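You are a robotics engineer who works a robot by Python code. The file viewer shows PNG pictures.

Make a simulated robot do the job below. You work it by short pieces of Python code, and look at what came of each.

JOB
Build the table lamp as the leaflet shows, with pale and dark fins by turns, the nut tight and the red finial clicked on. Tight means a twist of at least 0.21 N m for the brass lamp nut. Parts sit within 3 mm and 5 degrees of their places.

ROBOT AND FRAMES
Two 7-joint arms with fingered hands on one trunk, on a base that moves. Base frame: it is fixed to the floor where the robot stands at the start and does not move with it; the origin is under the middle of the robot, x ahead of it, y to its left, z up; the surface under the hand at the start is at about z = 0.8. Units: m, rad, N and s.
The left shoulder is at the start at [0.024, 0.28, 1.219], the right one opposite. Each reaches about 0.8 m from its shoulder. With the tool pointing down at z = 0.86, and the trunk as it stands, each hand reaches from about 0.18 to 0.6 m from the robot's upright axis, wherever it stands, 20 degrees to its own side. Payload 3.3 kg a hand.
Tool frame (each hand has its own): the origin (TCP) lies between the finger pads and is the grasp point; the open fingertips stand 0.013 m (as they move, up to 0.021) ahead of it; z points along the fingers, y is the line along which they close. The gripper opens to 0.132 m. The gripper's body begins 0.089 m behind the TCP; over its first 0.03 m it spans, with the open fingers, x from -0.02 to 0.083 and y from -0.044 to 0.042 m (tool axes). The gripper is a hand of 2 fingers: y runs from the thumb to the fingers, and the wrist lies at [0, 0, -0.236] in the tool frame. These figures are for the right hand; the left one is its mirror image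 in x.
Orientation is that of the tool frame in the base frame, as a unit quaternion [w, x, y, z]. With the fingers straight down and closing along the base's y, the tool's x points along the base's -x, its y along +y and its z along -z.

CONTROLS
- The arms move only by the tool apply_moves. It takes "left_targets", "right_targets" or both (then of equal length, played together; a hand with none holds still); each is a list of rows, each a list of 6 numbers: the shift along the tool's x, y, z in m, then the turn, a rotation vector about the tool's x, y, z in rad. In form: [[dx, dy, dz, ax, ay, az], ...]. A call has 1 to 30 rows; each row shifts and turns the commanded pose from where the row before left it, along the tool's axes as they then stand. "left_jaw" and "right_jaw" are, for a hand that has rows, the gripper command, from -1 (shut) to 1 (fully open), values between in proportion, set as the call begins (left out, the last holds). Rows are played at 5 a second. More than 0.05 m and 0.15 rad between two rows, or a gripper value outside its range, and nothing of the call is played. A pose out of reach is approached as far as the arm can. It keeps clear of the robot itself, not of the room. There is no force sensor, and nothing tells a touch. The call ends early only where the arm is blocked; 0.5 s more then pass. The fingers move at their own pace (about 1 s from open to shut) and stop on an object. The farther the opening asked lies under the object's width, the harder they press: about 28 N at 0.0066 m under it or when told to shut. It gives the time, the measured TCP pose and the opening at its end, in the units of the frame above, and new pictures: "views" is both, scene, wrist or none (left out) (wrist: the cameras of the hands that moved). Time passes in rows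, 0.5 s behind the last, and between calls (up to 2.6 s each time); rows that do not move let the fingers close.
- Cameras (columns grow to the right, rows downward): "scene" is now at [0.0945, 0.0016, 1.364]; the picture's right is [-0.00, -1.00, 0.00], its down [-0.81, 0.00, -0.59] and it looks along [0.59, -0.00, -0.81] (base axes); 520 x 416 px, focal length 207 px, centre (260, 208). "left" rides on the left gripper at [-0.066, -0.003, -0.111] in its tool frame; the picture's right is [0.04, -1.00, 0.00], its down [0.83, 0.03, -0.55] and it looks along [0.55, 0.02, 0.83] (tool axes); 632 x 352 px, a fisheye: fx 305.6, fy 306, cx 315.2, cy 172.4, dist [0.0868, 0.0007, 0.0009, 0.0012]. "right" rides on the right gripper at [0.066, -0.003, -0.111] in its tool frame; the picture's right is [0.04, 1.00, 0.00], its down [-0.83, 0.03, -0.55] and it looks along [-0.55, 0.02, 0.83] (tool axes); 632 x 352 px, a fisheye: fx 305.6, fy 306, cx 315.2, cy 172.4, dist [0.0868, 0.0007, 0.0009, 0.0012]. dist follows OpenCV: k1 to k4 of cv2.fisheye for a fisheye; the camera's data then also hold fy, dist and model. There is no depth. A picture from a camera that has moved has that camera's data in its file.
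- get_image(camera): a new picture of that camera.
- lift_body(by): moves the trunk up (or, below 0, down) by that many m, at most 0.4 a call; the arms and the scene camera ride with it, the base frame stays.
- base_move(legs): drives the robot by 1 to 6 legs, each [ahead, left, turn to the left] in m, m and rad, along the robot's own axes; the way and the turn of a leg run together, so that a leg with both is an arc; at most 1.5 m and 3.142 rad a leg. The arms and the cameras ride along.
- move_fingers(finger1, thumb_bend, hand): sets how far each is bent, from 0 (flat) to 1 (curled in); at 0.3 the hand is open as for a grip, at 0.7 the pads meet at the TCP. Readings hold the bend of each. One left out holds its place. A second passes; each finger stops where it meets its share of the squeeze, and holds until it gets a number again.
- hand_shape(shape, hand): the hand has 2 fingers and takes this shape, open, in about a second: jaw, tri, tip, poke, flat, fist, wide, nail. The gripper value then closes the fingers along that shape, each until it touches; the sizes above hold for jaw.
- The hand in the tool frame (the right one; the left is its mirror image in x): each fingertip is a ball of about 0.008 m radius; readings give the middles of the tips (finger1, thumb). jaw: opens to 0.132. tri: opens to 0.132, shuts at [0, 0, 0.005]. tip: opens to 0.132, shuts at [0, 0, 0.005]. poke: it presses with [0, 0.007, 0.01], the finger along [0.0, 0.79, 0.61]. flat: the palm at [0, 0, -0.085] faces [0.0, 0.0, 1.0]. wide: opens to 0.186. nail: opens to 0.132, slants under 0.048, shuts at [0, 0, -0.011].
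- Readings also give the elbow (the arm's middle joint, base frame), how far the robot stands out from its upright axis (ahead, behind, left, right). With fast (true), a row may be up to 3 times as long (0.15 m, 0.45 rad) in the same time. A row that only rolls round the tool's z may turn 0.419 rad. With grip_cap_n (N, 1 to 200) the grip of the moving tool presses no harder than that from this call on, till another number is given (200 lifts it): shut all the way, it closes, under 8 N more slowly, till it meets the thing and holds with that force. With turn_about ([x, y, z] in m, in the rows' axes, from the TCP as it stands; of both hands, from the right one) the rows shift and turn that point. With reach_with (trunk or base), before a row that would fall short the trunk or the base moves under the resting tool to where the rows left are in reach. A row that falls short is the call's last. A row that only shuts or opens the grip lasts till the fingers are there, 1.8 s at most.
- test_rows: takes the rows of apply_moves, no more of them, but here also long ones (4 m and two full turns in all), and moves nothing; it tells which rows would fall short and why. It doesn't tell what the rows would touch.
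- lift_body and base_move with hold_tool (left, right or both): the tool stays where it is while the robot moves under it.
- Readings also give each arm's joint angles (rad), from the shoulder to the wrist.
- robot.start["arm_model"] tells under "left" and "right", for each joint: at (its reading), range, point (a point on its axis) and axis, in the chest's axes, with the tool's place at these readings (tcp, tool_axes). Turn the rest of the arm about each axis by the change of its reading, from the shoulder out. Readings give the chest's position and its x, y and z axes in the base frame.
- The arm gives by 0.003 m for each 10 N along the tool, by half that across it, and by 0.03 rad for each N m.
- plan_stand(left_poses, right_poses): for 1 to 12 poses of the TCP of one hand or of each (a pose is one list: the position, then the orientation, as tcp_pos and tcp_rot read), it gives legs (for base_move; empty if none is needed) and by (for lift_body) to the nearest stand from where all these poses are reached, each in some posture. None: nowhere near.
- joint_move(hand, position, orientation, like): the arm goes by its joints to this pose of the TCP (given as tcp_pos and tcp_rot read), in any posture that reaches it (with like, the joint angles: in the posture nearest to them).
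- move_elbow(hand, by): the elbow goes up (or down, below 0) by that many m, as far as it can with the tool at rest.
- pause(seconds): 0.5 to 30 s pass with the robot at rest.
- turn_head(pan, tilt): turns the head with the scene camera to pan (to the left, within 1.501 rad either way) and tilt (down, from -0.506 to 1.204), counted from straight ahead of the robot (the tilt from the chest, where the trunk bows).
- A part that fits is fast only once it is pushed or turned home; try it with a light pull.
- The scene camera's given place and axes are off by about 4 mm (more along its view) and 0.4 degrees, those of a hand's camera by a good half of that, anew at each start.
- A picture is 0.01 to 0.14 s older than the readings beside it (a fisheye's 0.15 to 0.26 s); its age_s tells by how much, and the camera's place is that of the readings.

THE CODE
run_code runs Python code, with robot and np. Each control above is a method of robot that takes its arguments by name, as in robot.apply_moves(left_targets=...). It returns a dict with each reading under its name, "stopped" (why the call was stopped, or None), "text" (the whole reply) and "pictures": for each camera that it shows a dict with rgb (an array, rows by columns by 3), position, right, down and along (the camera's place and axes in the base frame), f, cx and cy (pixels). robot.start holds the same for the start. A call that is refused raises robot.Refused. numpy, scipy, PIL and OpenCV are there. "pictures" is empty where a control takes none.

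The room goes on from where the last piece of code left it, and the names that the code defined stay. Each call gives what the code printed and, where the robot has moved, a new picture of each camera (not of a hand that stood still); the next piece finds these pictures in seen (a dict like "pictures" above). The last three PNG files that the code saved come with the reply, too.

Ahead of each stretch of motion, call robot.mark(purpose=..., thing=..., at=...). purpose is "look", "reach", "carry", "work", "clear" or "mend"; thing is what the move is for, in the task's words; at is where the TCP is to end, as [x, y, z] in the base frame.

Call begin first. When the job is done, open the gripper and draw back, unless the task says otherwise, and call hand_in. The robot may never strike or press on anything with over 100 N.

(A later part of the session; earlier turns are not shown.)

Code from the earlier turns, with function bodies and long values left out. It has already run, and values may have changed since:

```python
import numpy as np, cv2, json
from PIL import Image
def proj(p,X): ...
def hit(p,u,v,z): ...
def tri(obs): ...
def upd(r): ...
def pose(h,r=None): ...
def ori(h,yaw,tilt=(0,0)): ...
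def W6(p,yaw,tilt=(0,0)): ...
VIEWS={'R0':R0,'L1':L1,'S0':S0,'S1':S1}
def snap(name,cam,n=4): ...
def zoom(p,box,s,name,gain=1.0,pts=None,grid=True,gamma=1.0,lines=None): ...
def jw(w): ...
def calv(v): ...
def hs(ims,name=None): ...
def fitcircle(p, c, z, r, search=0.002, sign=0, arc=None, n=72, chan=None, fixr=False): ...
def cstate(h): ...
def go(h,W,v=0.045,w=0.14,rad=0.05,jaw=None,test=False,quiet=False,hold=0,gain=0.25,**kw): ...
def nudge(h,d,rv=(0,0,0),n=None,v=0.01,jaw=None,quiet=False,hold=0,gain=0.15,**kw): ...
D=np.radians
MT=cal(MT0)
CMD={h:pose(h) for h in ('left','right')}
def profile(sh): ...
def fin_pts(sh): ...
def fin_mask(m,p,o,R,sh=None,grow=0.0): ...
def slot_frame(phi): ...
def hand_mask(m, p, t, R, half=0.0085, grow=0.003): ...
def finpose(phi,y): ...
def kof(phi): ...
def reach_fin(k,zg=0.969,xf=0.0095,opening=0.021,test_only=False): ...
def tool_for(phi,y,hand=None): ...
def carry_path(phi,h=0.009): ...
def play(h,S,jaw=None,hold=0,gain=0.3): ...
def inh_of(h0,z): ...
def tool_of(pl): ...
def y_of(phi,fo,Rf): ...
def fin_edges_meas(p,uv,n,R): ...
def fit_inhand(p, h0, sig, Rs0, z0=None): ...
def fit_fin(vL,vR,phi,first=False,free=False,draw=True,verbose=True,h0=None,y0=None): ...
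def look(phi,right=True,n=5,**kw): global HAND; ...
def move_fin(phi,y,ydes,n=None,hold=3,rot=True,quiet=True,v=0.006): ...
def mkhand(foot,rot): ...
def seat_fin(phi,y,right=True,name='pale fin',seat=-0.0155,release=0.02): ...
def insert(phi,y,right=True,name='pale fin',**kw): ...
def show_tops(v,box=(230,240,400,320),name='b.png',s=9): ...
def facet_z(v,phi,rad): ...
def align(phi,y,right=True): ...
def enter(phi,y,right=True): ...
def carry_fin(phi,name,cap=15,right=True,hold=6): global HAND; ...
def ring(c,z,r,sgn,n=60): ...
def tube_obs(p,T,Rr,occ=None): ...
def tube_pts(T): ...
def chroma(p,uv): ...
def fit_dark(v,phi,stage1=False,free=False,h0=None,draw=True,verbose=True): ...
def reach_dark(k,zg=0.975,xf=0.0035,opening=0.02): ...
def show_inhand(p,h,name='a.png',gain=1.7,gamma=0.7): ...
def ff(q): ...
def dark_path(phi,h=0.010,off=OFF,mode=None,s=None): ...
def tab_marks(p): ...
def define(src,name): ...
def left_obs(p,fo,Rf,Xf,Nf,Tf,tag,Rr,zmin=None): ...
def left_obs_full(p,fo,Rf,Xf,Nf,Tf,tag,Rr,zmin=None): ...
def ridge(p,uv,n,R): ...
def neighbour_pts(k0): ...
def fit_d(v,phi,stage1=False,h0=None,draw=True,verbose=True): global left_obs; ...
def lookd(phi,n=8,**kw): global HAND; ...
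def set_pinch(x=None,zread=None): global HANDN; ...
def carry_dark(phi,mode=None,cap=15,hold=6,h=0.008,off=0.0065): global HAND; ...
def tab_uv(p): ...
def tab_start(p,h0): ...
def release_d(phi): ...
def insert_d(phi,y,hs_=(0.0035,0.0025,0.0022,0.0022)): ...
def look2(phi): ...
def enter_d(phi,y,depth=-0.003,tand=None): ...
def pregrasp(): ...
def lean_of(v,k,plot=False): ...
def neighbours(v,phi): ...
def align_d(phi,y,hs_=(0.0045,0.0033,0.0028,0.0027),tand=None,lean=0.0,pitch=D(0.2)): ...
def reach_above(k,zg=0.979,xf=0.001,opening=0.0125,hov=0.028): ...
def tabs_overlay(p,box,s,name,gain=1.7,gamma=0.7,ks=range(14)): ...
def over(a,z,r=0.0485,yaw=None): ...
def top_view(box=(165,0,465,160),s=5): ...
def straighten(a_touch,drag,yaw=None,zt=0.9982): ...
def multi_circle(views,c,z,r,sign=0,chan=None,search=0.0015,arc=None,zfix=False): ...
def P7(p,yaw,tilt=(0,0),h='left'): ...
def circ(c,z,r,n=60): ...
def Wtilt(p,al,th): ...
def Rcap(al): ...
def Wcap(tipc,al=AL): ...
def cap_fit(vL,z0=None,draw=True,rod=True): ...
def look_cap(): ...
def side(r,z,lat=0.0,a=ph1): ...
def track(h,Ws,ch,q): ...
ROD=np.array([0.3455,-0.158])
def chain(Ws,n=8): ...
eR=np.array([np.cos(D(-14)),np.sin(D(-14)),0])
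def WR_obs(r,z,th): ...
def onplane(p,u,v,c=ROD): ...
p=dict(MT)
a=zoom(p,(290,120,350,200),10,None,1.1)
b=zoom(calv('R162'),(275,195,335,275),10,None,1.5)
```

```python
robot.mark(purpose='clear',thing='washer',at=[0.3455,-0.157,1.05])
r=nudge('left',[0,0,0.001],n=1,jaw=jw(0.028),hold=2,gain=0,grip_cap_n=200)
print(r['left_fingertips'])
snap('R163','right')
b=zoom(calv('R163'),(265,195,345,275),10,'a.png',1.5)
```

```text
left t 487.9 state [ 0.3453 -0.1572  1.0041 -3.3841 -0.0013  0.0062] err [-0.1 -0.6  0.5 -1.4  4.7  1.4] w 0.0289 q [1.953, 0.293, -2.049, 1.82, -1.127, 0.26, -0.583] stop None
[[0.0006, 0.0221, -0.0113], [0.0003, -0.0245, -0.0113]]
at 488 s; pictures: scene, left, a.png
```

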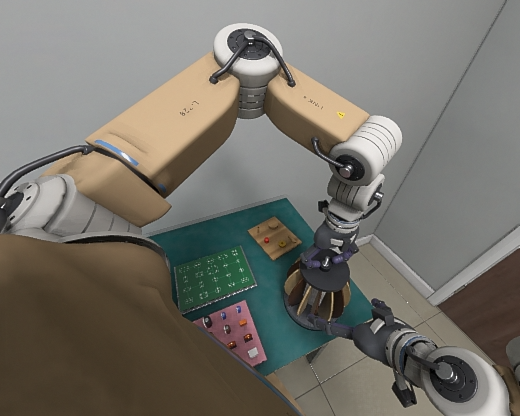

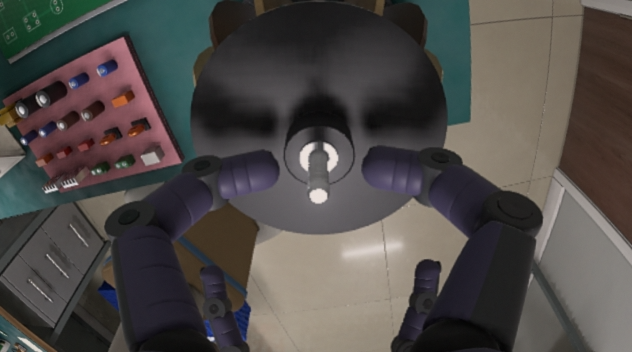

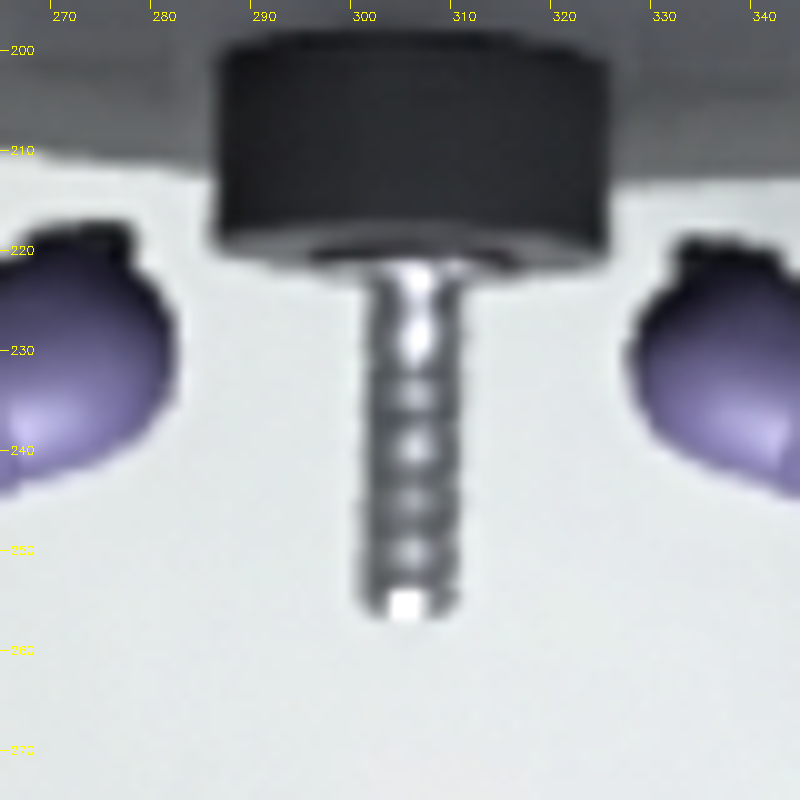

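```python
NUT=np.array([0.5595,-0.179,0.821])
robot.mark(purpose='reach',thing='brass lamp nut',at=[NUT[0],NUT[1],0.82])
s=cstate('left')
W=[W6([s[0],s[1],1.06],D(-194)),W6([0.49,-0.172,1.05],D(-150)),W6([NUT[0],NUT[1],0.93],D(-110)),W6([NUT[0],NUT[1],0.875],D(-104))]
if go('left',W,v=0.035,w=0.14,rad=[0.02,0.07,0.03],test=True):
    r=go('left',W,v=0.035,w=0.14,rad=[0.02,0.07,0.03])
    r=upd(robot.hand_shape(shape='jaw',hand='left'))
snap('L164','left'); p=calv('L164')
c,rr,e=fitcircle(p,NUT,0.821,0.0136,0.003,-1,chan=[1,1,-1]); print(c,rr,e)
u,v=proj(p,NUT)[0].astype(int)
zoom(p,(u-50,v-50,u+50,v+50),9,'a.png',1.2,lines=[proj(p,circ(c,0.821,rr))])
```

```text
15 rows every row is in reach
left t 491.8 state [ 0.5589 -0.1783  0.8729 -1.8202 -0.0037  0.0047] err [-0.6  0.7 -2.1 -3.7  4.7 -5.1] w 0.0294 q [1.599, 0.586, -2.159, 1.211, -1.019, 0.208, 0.164] stop None
[ 0.56   -0.1807] 0.013267105245932906 0.1606535407639649
at 493 s; pictures: scene, left, a.png
```

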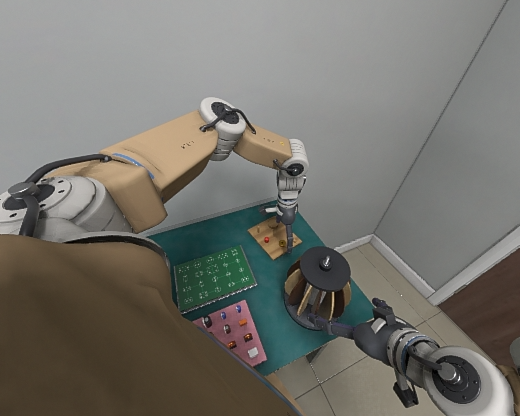

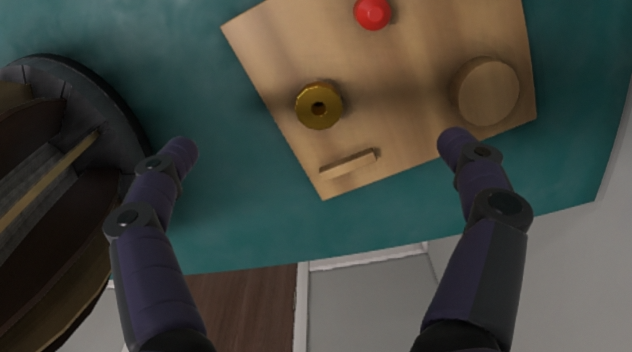

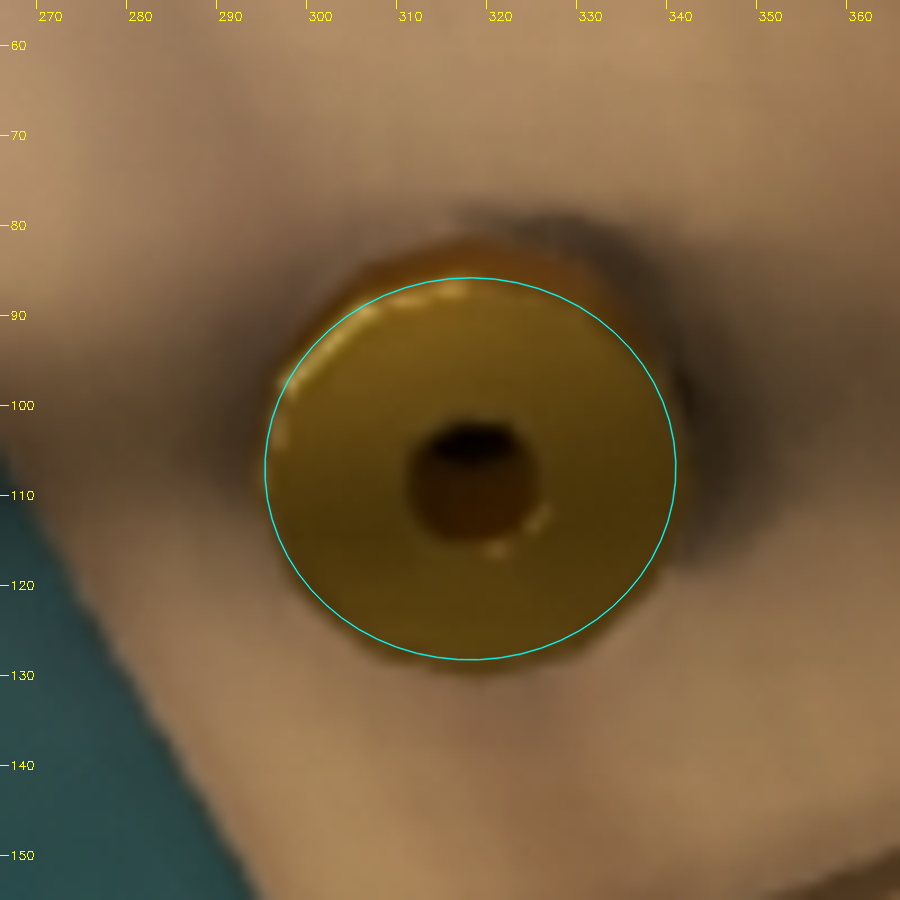

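```python
def relview(name,guess,chan=(-1,0,2)):
    g,e=ring_in_tool(name,guess,chan=chan); p=calv(name); pm,Rm=tool_of(p); q=dict(p); q['position']=p['position']-(pm+Rm@g); return q
VV={'L152':relview('L152',[-0.002,-0.013,0.073]),'L154':relview('L154',[0.0005,-0.0019,0.0024]),'L155':relview('L155',[0,-0.0013,-0.0058])}
ims=[]
for k,q in VV.items():
    n0=np.array([-0.0515,0.0125,0.009]); u,v=proj(q,n0)[0].astype(int); print(k,q['position'],u,v)
    ims.append(zoom(q,(u-40,v-45,u+40,v+40),6,None,1.3))
hs(ims,'a.png')
```

```text
L152 [0.045  0.0454 0.187 ] 279 148
L154 [0.0554 0.0369 0.1153] 240 227
L155 [0.0551 0.036  0.1076] 235 238
at 493 s; pictures: a.png
```

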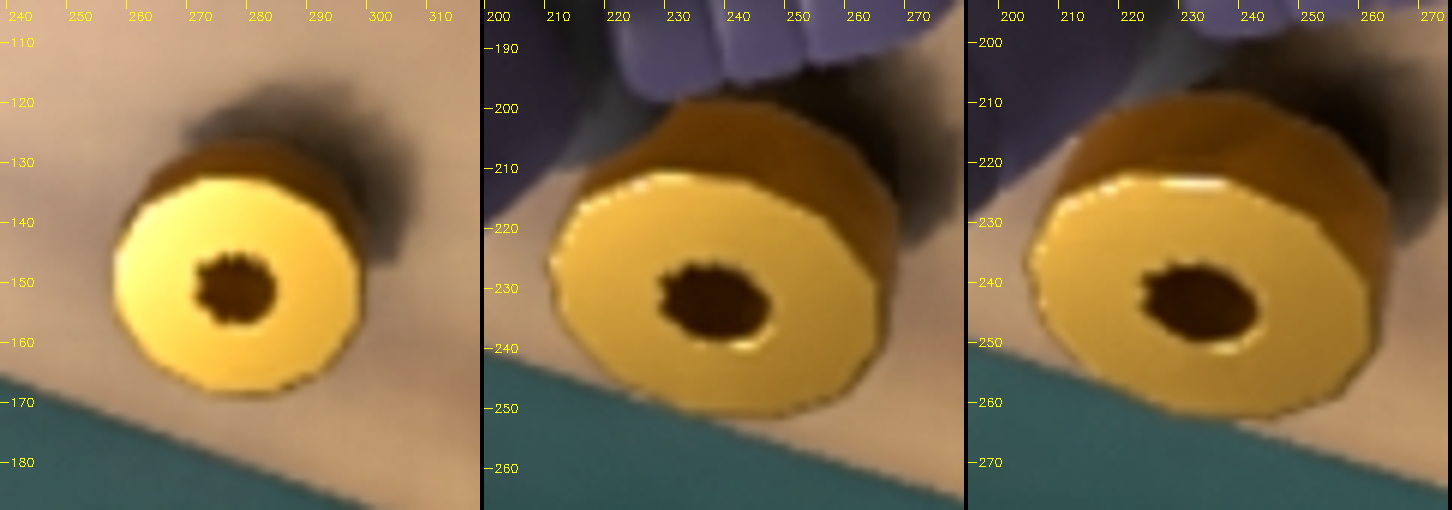

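```python
X,res=tri([(VV['L152'],278.3,151.0),(VV['L154'],238.3,232.3),(VV['L155'],233.4,243.3)]); print(X,res)
q=VV['L155']; ims=[]
for zt in (0.0085,0.0105,0.0125):
    c=hit(q,233.4,243.3,zt); c2,rr,e=fitcircle(q,c,zt,0.014,0.002,-1,chan=[1,1,0]); print(zt,c,c2,rr,e)
    ims.append(zoom(q,(195,195,275,275),6,None,1.3,lines=[proj(q,circ(c2,zt,rr)),proj(q,circ(c2,-0.0012,rr))]))
hs(ims,'a.png')
```

```text
[-0.0521  0.0127  0.0118] [array([0.1, 0. ]), array([-0.1, -0.2]), array([-0. ,  0.1])]
0.0085 [-0.0558  0.0119  0.0085] [-0.0558  0.0118] 0.013789179418122834 0.11109057420805937
0.0105 [-0.0535  0.0124  0.0105] [-0.0536  0.0123] 0.01351347448395331 0.12513261368716133
0.0125 [-0.0513  0.0129  0.0125] [-0.0513  0.0128] 0.013234177395162144 0.09614781523252722
at 493 s; pictures: a.png
```

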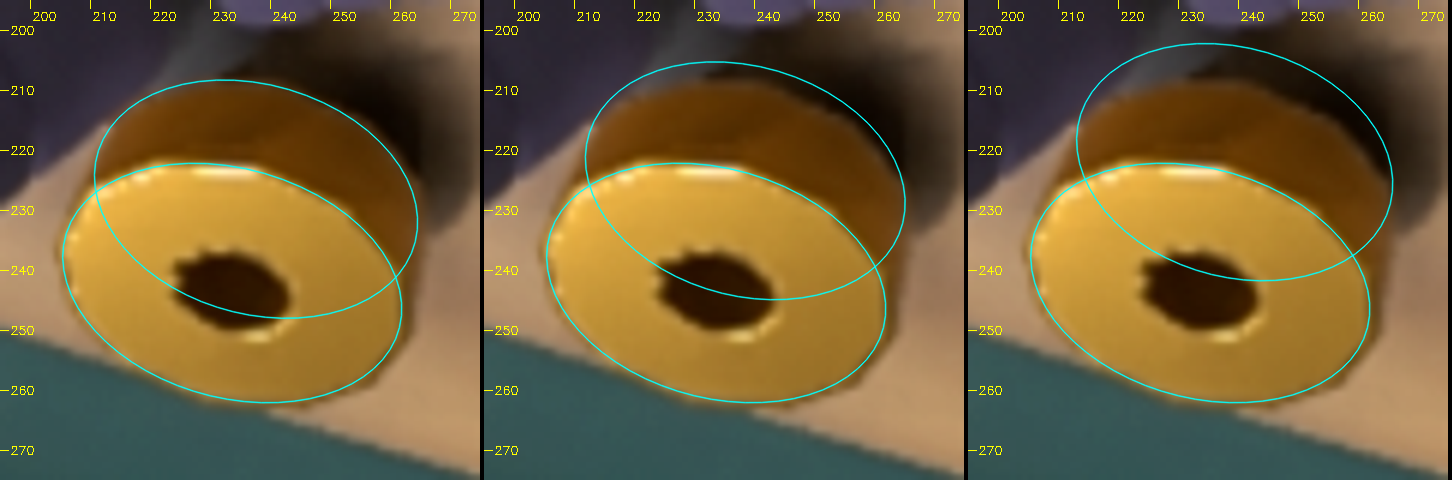

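```python
define('''
def poly_fit(p,c,z,r,N=12,chan=(1,1,0),sign=-1,search=0.0015,arcs=None):
    an=np.linspace(0,2*np.pi,180,endpoint=False) if arcs is None else np.concatenate([np.arange(a,b,D(2)) for a,b in arcs]); rr=r+np.linspace(-search,search,61)
    X=np.stack([c[0]+np.cos(an)[:,None]*rr,c[1]+np.sin(an)[:,None]*rr,np.full((len(an),61),z)],-1); uv=proj(p,X.reshape(-1,3)).reshape(len(an),61,2)
    I=np.stack([map_coordinates(p['rgb'][...,i].astype(float),[uv[...,1]-0.5,uv[...,0]-0.5],order=3,mode='nearest') for i in range(3)],-1); G=np.gradient(gaussian_filter(I,(0,2,0)),axis=1)
    G=np.linalg.norm(G,axis=-1) if sign==0 else sign*(G@np.array(chan,float)); j=G.argmax(1); E=X[np.arange(len(an)),j,:2]
    def f(x):
        d=E-x[:2]; a=np.arctan2(d[:,1],d[:,0])-x[3]; a=(a+np.pi/N)%(2*np.pi/N)-np.pi/N
        return (np.linalg.norm(d,axis=1)*np.cos(a)-x[2])*1e3
    o=min((least_squares(f,np.r_[c[:2],r,a0],x_scale=[1e-3]*3+[0.1],loss='cauchy',f_scale=0.15) for a0 in np.arange(4)*np.pi/2/N),key=lambda o:o.cost)
    return o.x[:2],o.x[2],np.degrees(o.x[3])%(360/N),float(np.median(np.abs(o.fun)))
''','poly_fit')
for k in VV: print(k,poly_fit(VV[k],X,X[2],0.0134))
p=calv('L164'); print(poly_fit(p,[0.56,-0.181],0.8215,0.0134,sign=0))
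print(hit(p,318.5,108.5,0.8215))
```

```text
L152 (array([-0.0521,  0.0127]), np.float64(0.013269277460692983), np.float64(0.6537342355090145), 0.09228735912667191)
L154 (array([-0.0521,  0.0127]), np.float64(0.013171121050467962), np.float64(29.993355204661103), 0.07991871784695029)
L155 (array([-0.0521,  0.0126]), np.float64(0.01316671867249635), np.float64(29.732881199440556), 0.1042677734868127)
(array([ 0.5601, -0.1812]), np.float64(0.013579858480361884), np.float64(28.66433321462413), 0.135492333378685)
[ 0.5601 -0.181   0.8215]
at 493 s; pictures: none, as the robot has not moved
```

```python
NUT=np.array([0.5599,-0.1806,0.8215])
CMD['left']=(CMD['left'][0],CMD['left'][1])
W=[W6([NUT[0],NUT[1],0.862],D(-94)),W6([NUT[0],NUT[1],0.829],D(-90))]
if go('left',W,v=0.008,w=0.06,test=True):
    r=go('left',W,v=0.008,w=0.06,rad=0.01,jaw=jw(0.042),hold=2)
    print(r['left_fingertips'])
snap('L165','left')
g,e=ring_in_tool('L165',[0,0,0.0075],R0=0.0135,sign=0); print(g,e)
p=dict(MT); p['rgb']=VIEWS['L165']['rgb']
zoom(p,(245,90,395,200),7,'a.png',1.5,lines=[proj(p,circ(g,g[2],0.0135))])
```

```text
8 rows every row is in reach
left t 495.2 state [ 0.5597 -0.1803  0.8287 -1.5666  0.     -0.0057] err [-0.2  0.3 -0.3  0.  -5.7  4.2] w 0.0413 q [1.454, 0.527, -2.112, 1.047, -0.984, 0.183, 0.342] stop None
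[[0.0002, 0.0274, 0.0049], [-0.0002, -0.0292, 0.0053]]
[-0.0016 -0.0026  0.0059] 0.11216039623109603
at 495 s; pictures: scene, left, a.png
```

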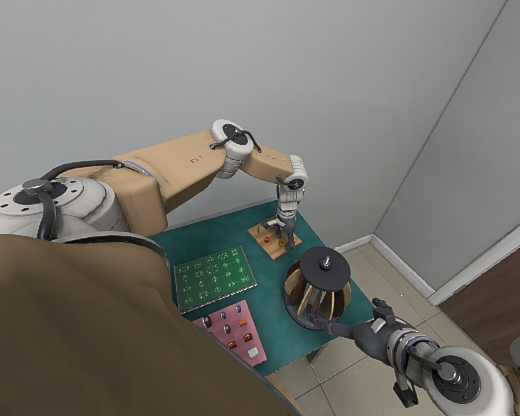

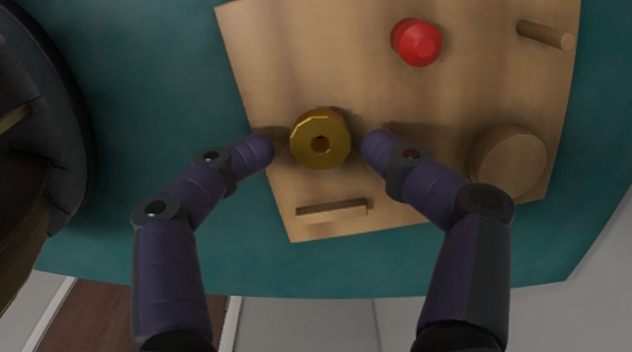

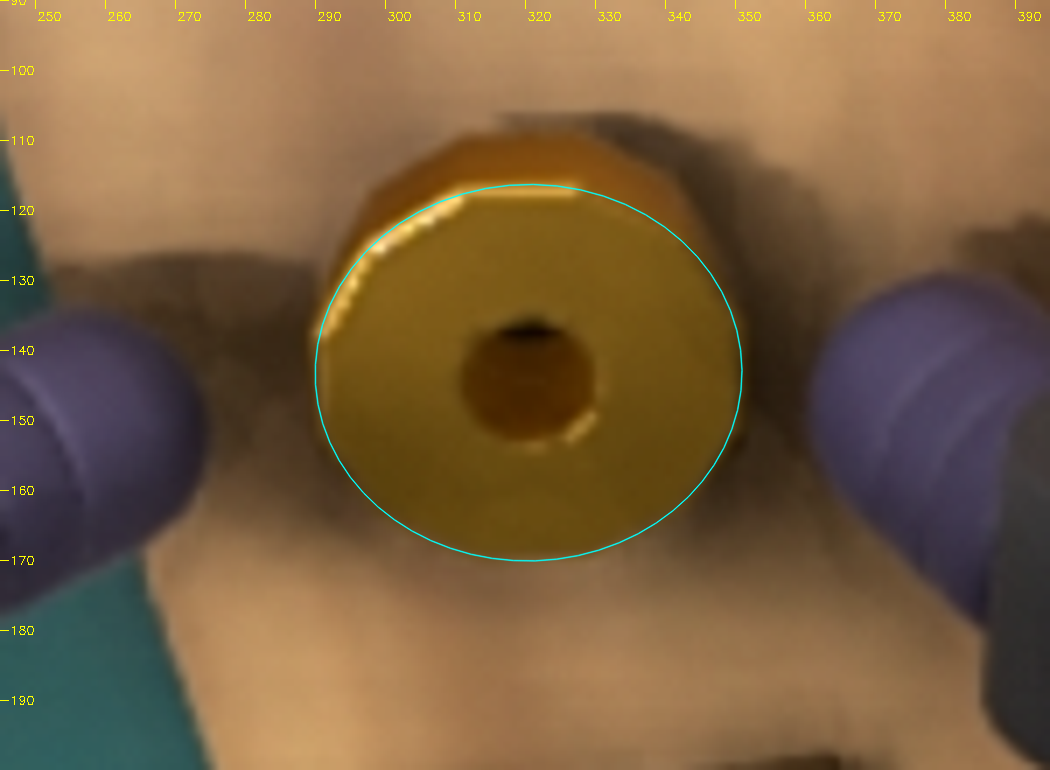

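```python
pm,Rm=pose('left')
r=nudge('left',Rm@np.array([-0.0007,-0.0014,0.0055]),rv=(0,0.003,0),n=4,hold=2,gain=0)
snap('L166','left')
p=dict(MT); p['rgb']=VIEWS['L166']['rgb']
print(ring_in_tool('L166',[0,-0.001,0.002],R0=0.0136,sign=0),poly_fit(p,[0,-0.001],0.002,0.0134,sign=0),r['left_fingertips'])
zoom(p,(245,90,395,200),7,'a.png',1.5)
```

```text
left t 496.4 state [ 0.5625 -0.1809  0.8248 -1.5651 -0.0042  0.0014] err [ 1.2 -1.1  1.4 -4.2 -0.2  4.6] w 0.0419 q [1.44, 0.529, -2.114, 1.03, -0.967, 0.188, 0.33] stop None
(array([-0.0011, -0.0007,  0.0009]), 0.08851623840900341) (array([-0.0004, -0.0006]), np.float64(0.01359660170292379), np.float64(29.684283012048585), 0.13360226446349105) [[0.0008, 0.0291, 0.0051], [-0.0002, -0.0292, 0.0053]]
at 496 s; pictures: scene, left, a.png
```

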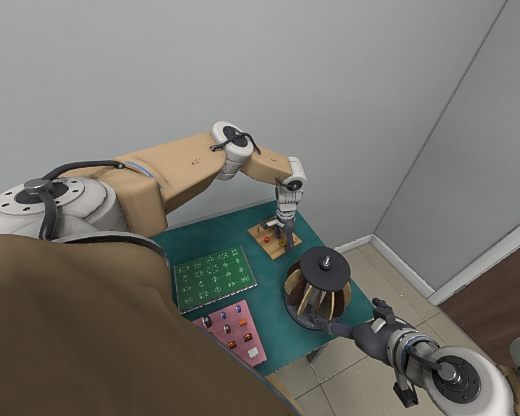

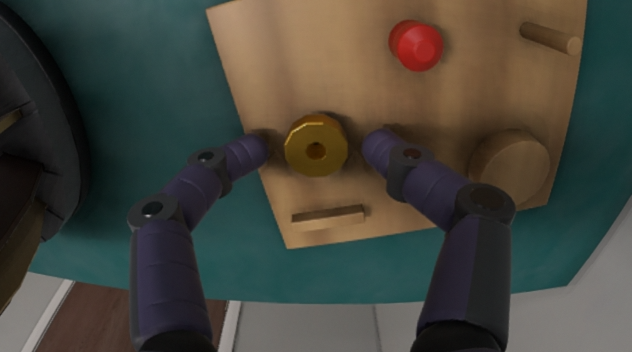

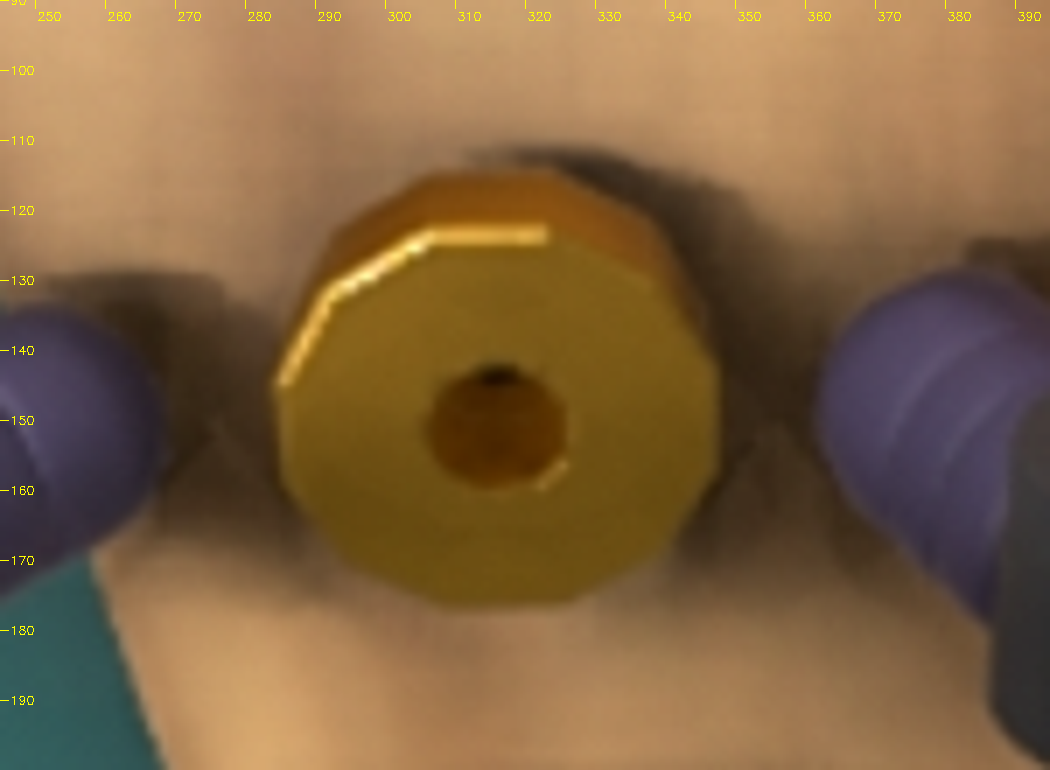

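```python
r=nudge('left',[0,0,0.0006],n=1,jaw=-1,hold=2,gain=0,grip_cap_n=15)
print(r['left_fingertips'])
robot.mark(purpose='carry',thing='brass lamp nut',at=[ROD[0],ROD[1],1.048])
if 0.022<r['left_gripper_width']<0.030:
    r=nudge('left',[0,0,0.03],n=4,hold=1,gain=0.2)
    print(r['left_fingertips'])
snap('L167','left')
p=dict(MT); p['rgb']=VIEWS['L167']['rgb']
print(ring_in_tool('L167',[0,-0.001,0.002],R0=0.0136,sign=0),poly_fit(p,[0,-0.001],0.002,0.0134,sign=0))
zoom(p,(245,90,395,200),7,'a.png',1.5)
```

```text
left t 498.2 state [ 0.5624 -0.1811  0.8248 -1.5651 -0.0042  0.0014] err [ 1.1 -1.3  0.8 -4.2 -0.2  4.6] w 0.022 q [1.44, 0.529, -2.114, 1.03, -0.967, 0.188, 0.33] stop None
[[-0.0001, 0.0188, 0.0049], [0.0006, -0.0181, 0.0049]]
(array([-0.0015,  0.0005,  0.0005]), 0.13505125013013933) (array([-0.0002, -0.    ]), np.float64(0.013433207759694622), np.float64(3.9651278590831627), 0.3520423490251017)
at 498 s; pictures: scene, left, a.png
```

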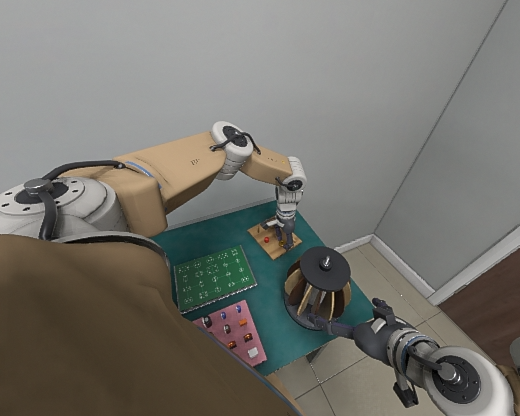

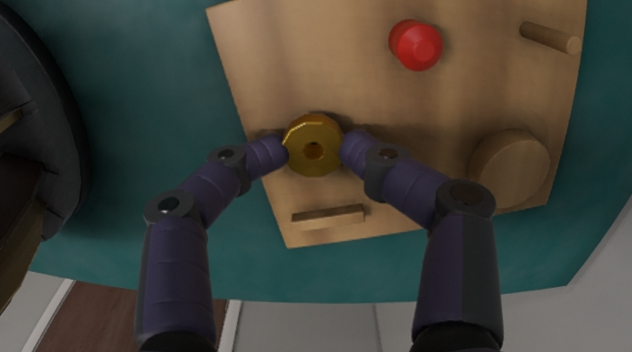

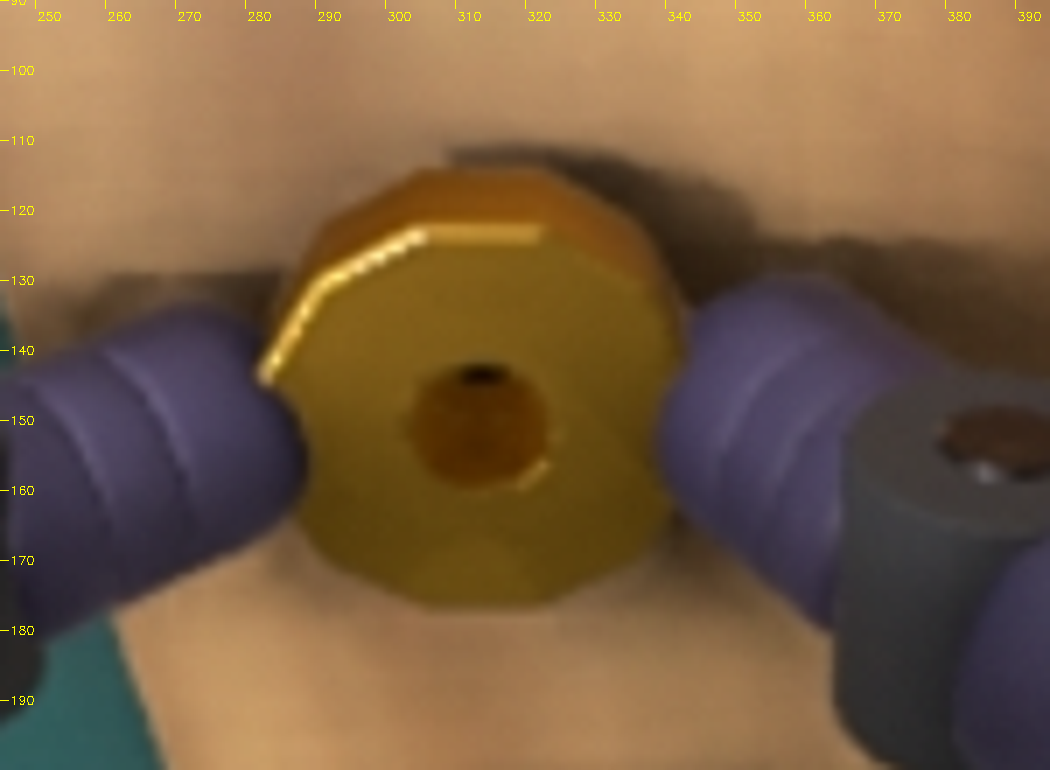

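```python
def ball(p,c,r=0.008):
    d=np.array(c)-p['position']; d/=np.linalg.norm(d); a=np.cross(d,[0,1,0.01]); a/=np.linalg.norm(a); b=np.cross(d,a); t=np.linspace(0,2*np.pi,50)
    return proj(p,np.array(c)+r*(np.cos(t)[:,None]*a+np.sin(t)[:,None]*b))
ims=[]
for k,tips in (('L166',[[0.0008,0.0291,0.0051],[-0.0002,-0.0292,0.0053]]),('L167',[[-0.0001,0.0188,0.0049],[0.0006,-0.0181,0.0049]])):
    p=dict(MT); p['rgb']=VIEWS[k]['rgb']
    ims.append(zoom(p,(225,105,405,190),6,None,1.6,lines=[ball(p,t) for t in tips]))
Image.fromarray(np.vstack(ims)).save('a.png')
# nut top height from the two views of the descent
for k in ('L164','L165','L166'):
    p=calv(k); pm,Rm=tool_of(p); print(k,pm,[ (z,np.round(poly_fit(p,[0.560,-0.181],z,0.0135,sign=0)[1],5)) for z in (0.818,0.8215,0.825)])
```

```text
L164 [ 0.5585 -0.1801  0.8747] [(0.818, np.float64(0.01365)), (0.8215, np.float64(0.01358)), (0.825, np.float64(0.0133))]
L165 [ 0.5592 -0.1801  0.8297] [(0.818, np.float64(0.01362)), (0.8215, np.float64(0.01339)), (0.825, np.float64(0.0139))]
L166 [ 0.5624 -0.1799  0.8243] [(0.818, np.float64(0.01263)), (0.8215, np.float64(0.01335)), (0.825, np.float64(0.01343))]
at 498 s; pictures: a.png
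```

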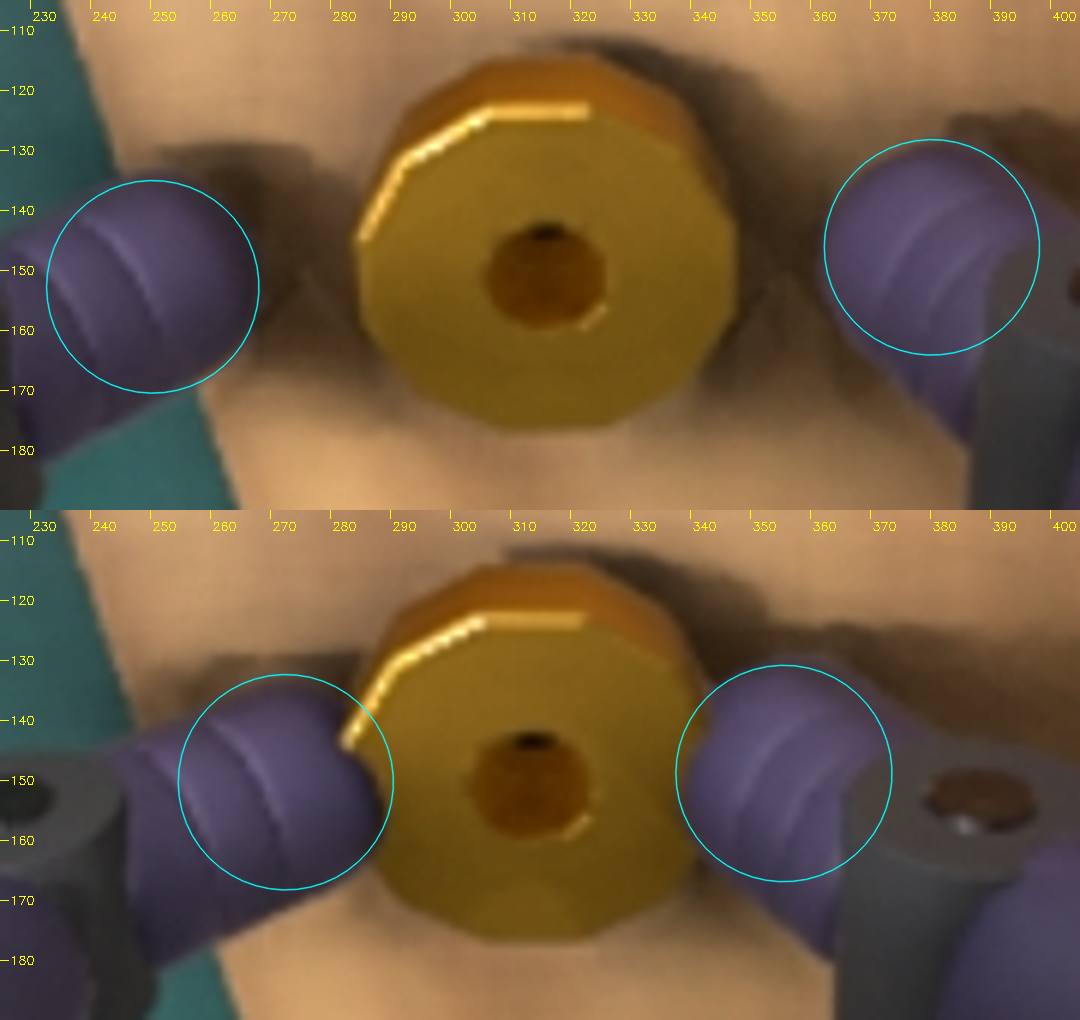

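```python
NT=np.array([-0.0015,0.0003,0.0005])   # nut top centre in the tool frame
PSI=D(-14)
Rw=ori('left',PSI); tgt=np.r_[ROD,1.032+0.012+0.013]-Rw@NT+[0,-0.0003,0]; print(tgt)
s=cstate('left')
W=[W6([s[0],s[1],0.87],D(-90)),W6([0.54,-0.177,1.03],D(-65)),W6([0.42,-0.165,1.075],D(-30)),W6([tgt[0]+0.008,tgt[1],1.073],PSI),W6(tgt,PSI)]
if go('left',W,v=0.03,w=0.12,rad=[0.02,0.07,0.05,0.01],test=True):
    r=go('left',W,v=0.03,w=0.12,rad=[0.02,0.07,0.05,0.01],hold=2)
    print(r['left_fingertips'])
snap('L168','left'); snap('R168','right')
zoom(calv('L168'),(255,70,375,190),8,'a.png',1.3)
zoom(calv('R168'),(255,200,365,320),8,'b.png',1.3)
```

```text
[ 0.347  -0.1584  1.0575]
16 rows every row is in reach
left t 501.9 state [ 0.3472 -0.1594  1.0582 -0.2425 -0.0042 -0.0015] err [ 0.2 -1.   0.7 -4.2 -1.5  1.8] w 0.0217 q [2.061, 0.311, -1.965, 1.817, -1.23, 0.38, 2.539] stop None
[[-0.0001, 0.0188, 0.0049], [0.0006, -0.0181, 0.0049]]
at 502 s; pictures: scene, left, a.png, b.png
```

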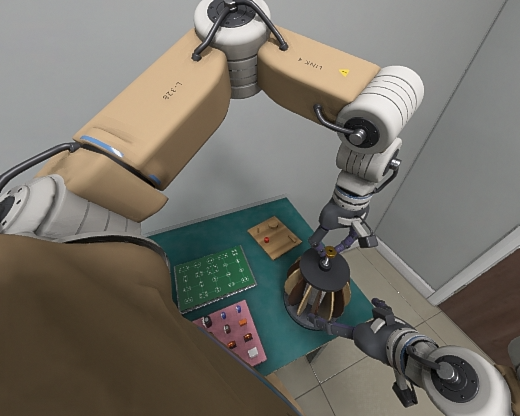

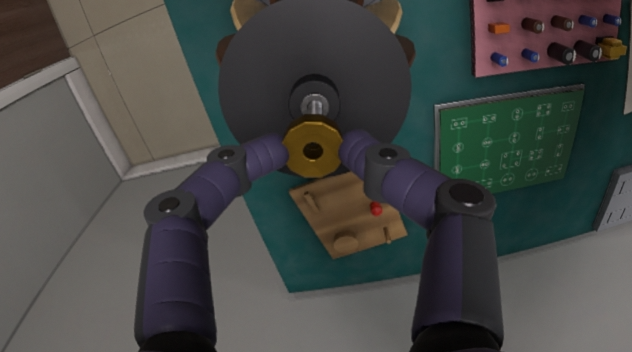

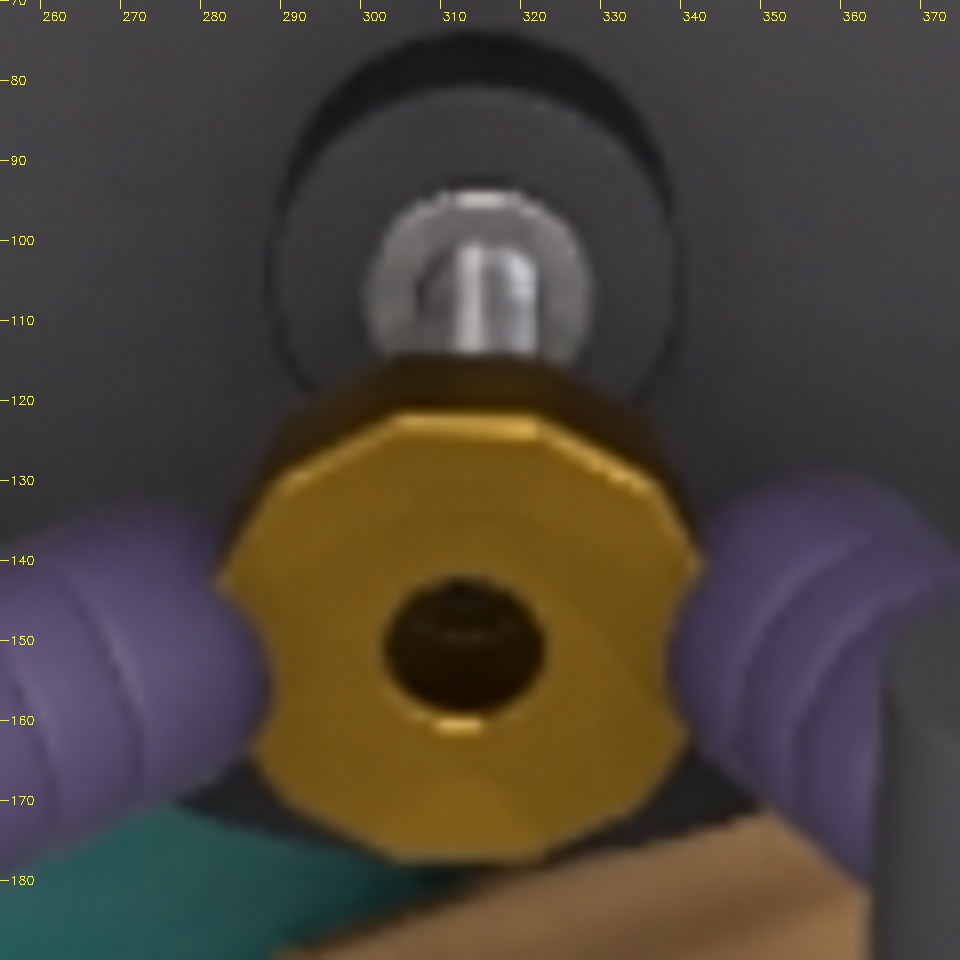

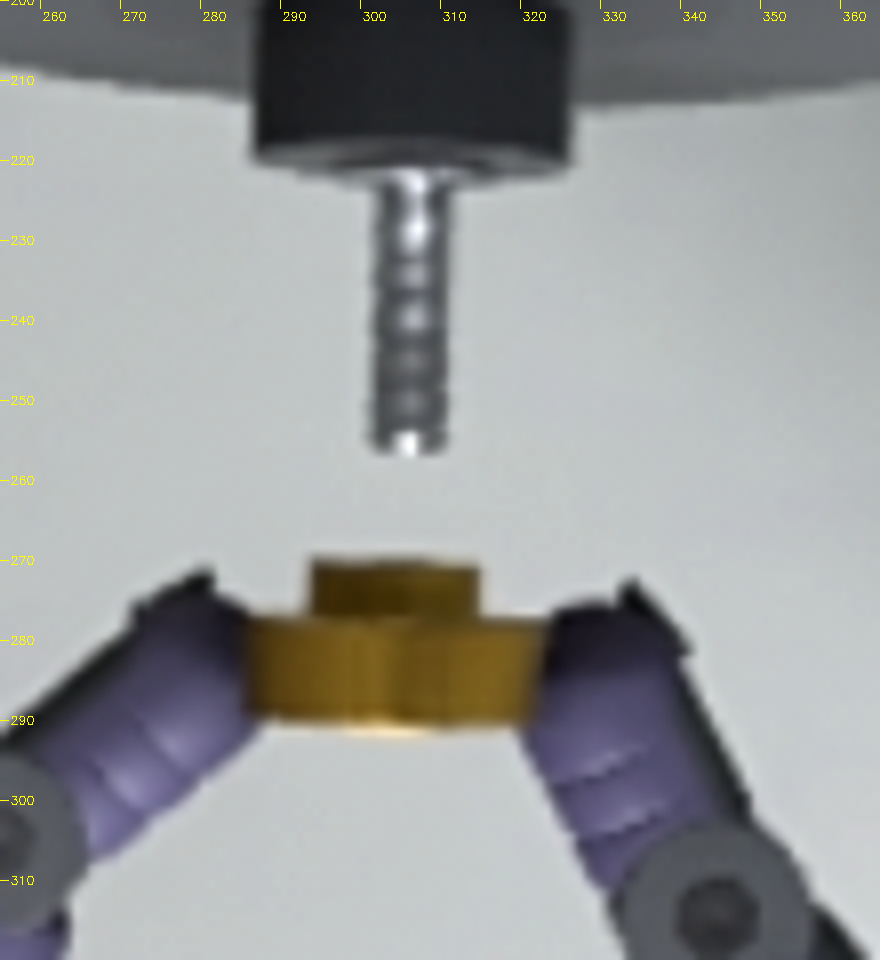

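```python
pr=calv('R168')
for uv in [(306.5,219.5),(305.9,256.6),(304.4,270.2),(304.3,277.3),(304.2,290.8),(293.7,273),(315,273)]: print(uv,onplane(pr,*uv))
define('''
def nutdepth(name,ztop_minus_hub,guess=(-0.0015,0.0003,0.0005),zt=None):
    p=dict(MT); p['rgb']=VIEWS[name]['rgb']; zt=guess[2] if zt is None else zt
    c,rr,e=fitcircle(p,guess[:2],zt,0.0043,0.0012,1,chan=[1,1,0]); zh=zt+ztop_minus_hub
    ch,rh,eh=fitcircle(p,c,zh,0.0144,0.003,0,arc=(D(95),D(265)),fixr=True)
    cw,rw,ew=fitcircle(p,c,zh-0.0013,0.0078,0.002,-1,arc=(D(95),D(265)))
    pm,Rm=pose('left'); up=Rm.T@np.array([0,0,1.0]); sh=(up[:2]/up[2])*(-ztop_minus_hub)
    print('hole',c,rr,'hub',ch,rh,eh,'washer',cw,rw,ew,'shift for tilt',sh)
    return p,c,ch,cw,zh
''','nutdepth')
p,c,ch,cw,zh=nutdepth('L168',0.052)
a=zoom(p,(275,70,355,185),7,None,1.4,lines=[proj(p,circ(c,0.0005,0.0043)),proj(p,circ(ch,zh,0.0144)),proj(p,circ(cw,zh-0.0013,0.0078))])
q=VIEWS['L1']; b=zoom(q,(430,22,475,67),9,None,1.2,grid=False)[::-1,::-1]; b2=zoom(q,(160,125,205,170),9,None,1.2,grid=False)[::-1,::-1]; b3=zoom(q,(320,65,365,110),9,None,1.2,grid=False)[::-1,::-1]
hs([a,np.vstack([b2,b]),b3],'a.png')
```

```text
(306.5, 219.5) [ 0.3455 -0.1581  1.005 ]
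(305.9, 256.6) [ 0.3456 -0.1577  1.0323]
(304.4, 270.2) [ 0.3454 -0.1585  1.0422]
(304.3, 277.3) [ 0.3454 -0.1584  1.0473]
(304.2, 290.8) [ 0.3454 -0.1582  1.0571]
(293.7, 273) [ 0.3435 -0.1659  1.0445]
(315, 273) [ 0.3472 -0.151   1.044 ]
hole [-0.0014  0.0007] 0.004263949634662985 hub [-0.0023  0.0003] 0.0144 0.07057735079323033 washer [-0.0017  0.0001] 0.00789900523426029 0.07769957930529414 shift for tilt [0.0001 0.0002]
at 502 s; pictures: a.png
```

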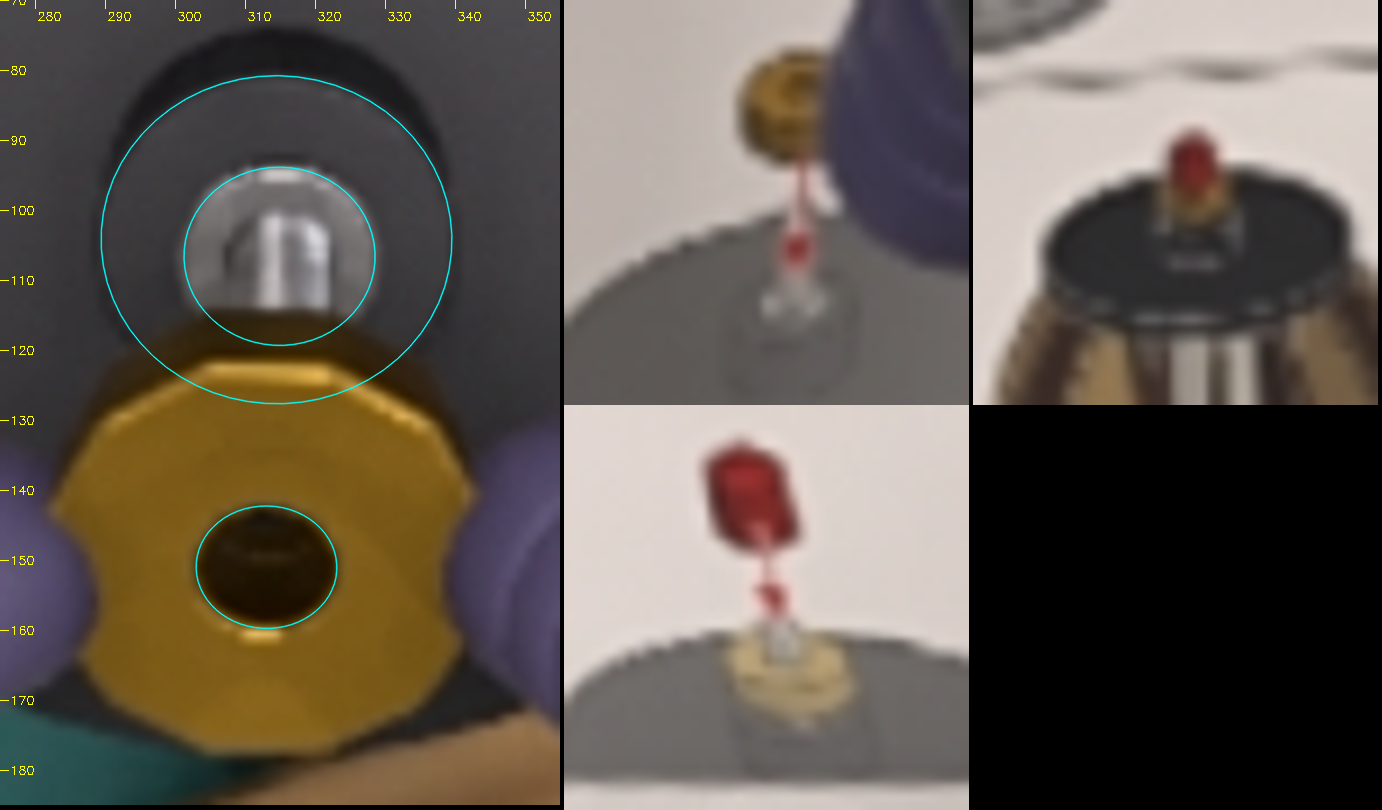

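```python
tR=np.array([-eR[1],eR[0],0])
r=nudge('left',-0.0009*eR+0.0007*tR+[0,0,-0.008],rv=(0.002,0,0),n=8,hold=2,gain=0)
snap('L169','left'); snap('R169','right')
pr=calv('R169')
b=zoom(pr,(275,215,335,295),10,None,1.3)
p,c,ch,cw,zh=nutdepth('L169',0.0428)
a=zoom(p,(280,80,350,180),8,None,1.4,lines=[proj(p,circ(c,0.0005,0.0043)),proj(p,circ(ch,zh,0.0144)),proj(p,circ(cw,zh-0.0013,0.0078))]); hs([a,b],'a.png')
```

```text
left t 504.1 state [ 0.3454 -0.1575  1.0482 -0.2425 -0.0042 -0.0015] err [-1.   0.2 -1.5 -5.2 -1.1  1.4] w 0.0217 q [2.042, 0.309, -1.967, 1.822, -1.223, 0.36, 2.548] stop None
hole [-0.0015  0.0007] 0.004261834243293879 hub [-0.0013  0.0011] 0.0144 0.07872129782931364 washer [-0.0005  0.001 ] 0.008038280673674134 0.09155739532287832 shift for tilt [0.0001 0.0002]
at 504 s; pictures: scene, left, a.png
```

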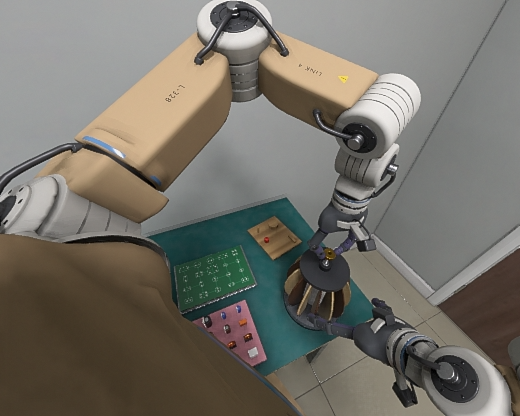

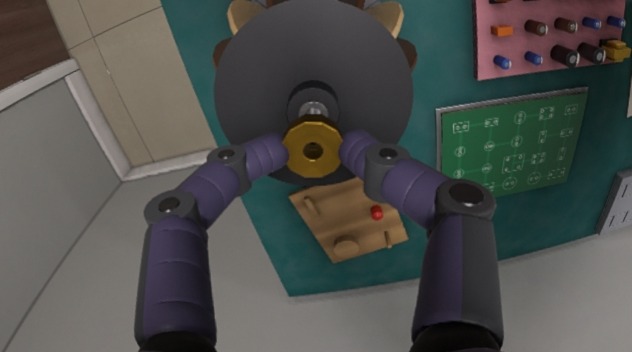

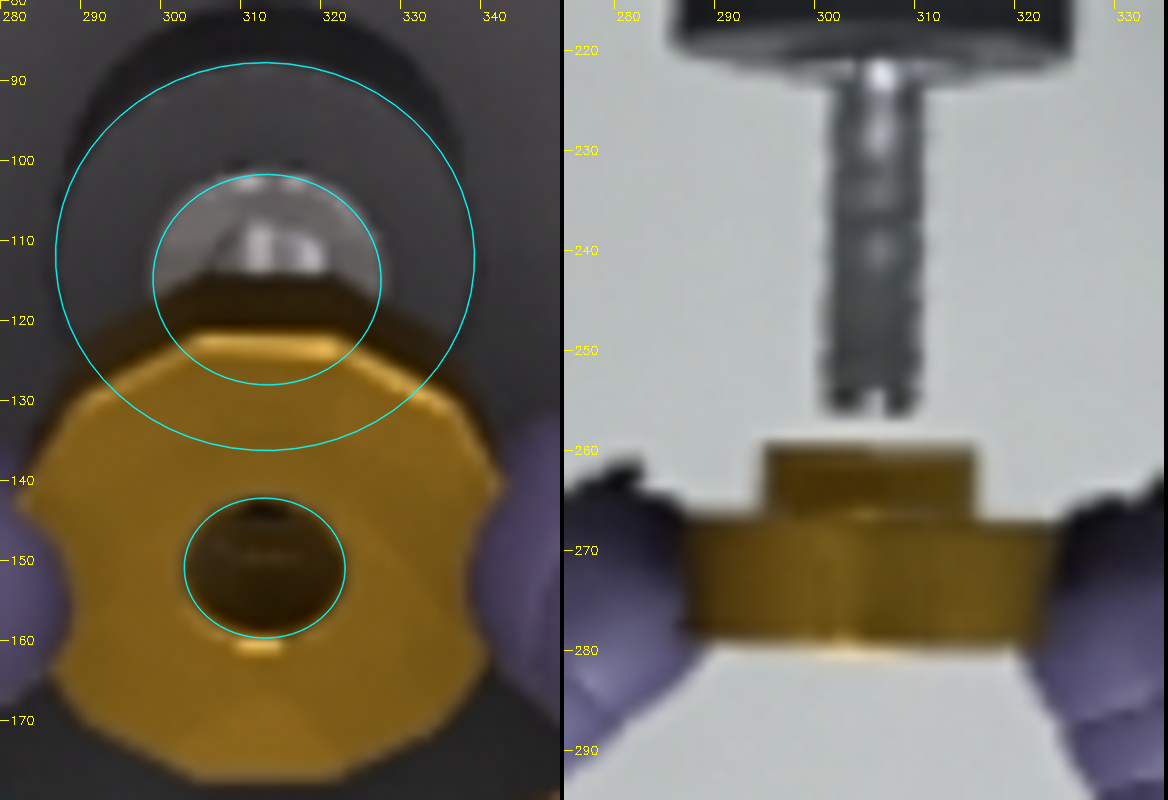

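```python
r=nudge('left',[0,0,-0.005],n=6,hold=2,gain=0); print(r['left_fingertips'])
snap('L170','left'); snap('R170','right')
pr=calv('R170')
b=zoom(pr,(275,215,335,295),10,None,1.3)
p,c,ch,cw,zh=nutdepth('L170',0.0378)
a=zoom(p,(280,80,350,180),8,None,1.4); hs([a,b],'a.png')
```

```text
left t 506.6 state [ 0.3467 -0.1577  1.0464 -0.2425 -0.0042 -0.0015] err [ 0.3  0.   1.7 -5.2 -1.1  1.4] w 0.0217 q [2.033, 0.309, -1.97, 1.82, -1.22, 0.349, 2.546] stop None
[[-0.0001, 0.0188, 0.0049], [0.0006, -0.0181, 0.0049]]
hole [-0.0015  0.0006] 0.004293382706837734 hub [-0.0013  0.0005] 0.0144 0.11936340381068196 washer [-0.0006  0.0002] 0.007994113060025976 0.06806522946606129 shift for tilt [0.0001 0.0001]
at 507 s; pictures: scene, left, a.png
```

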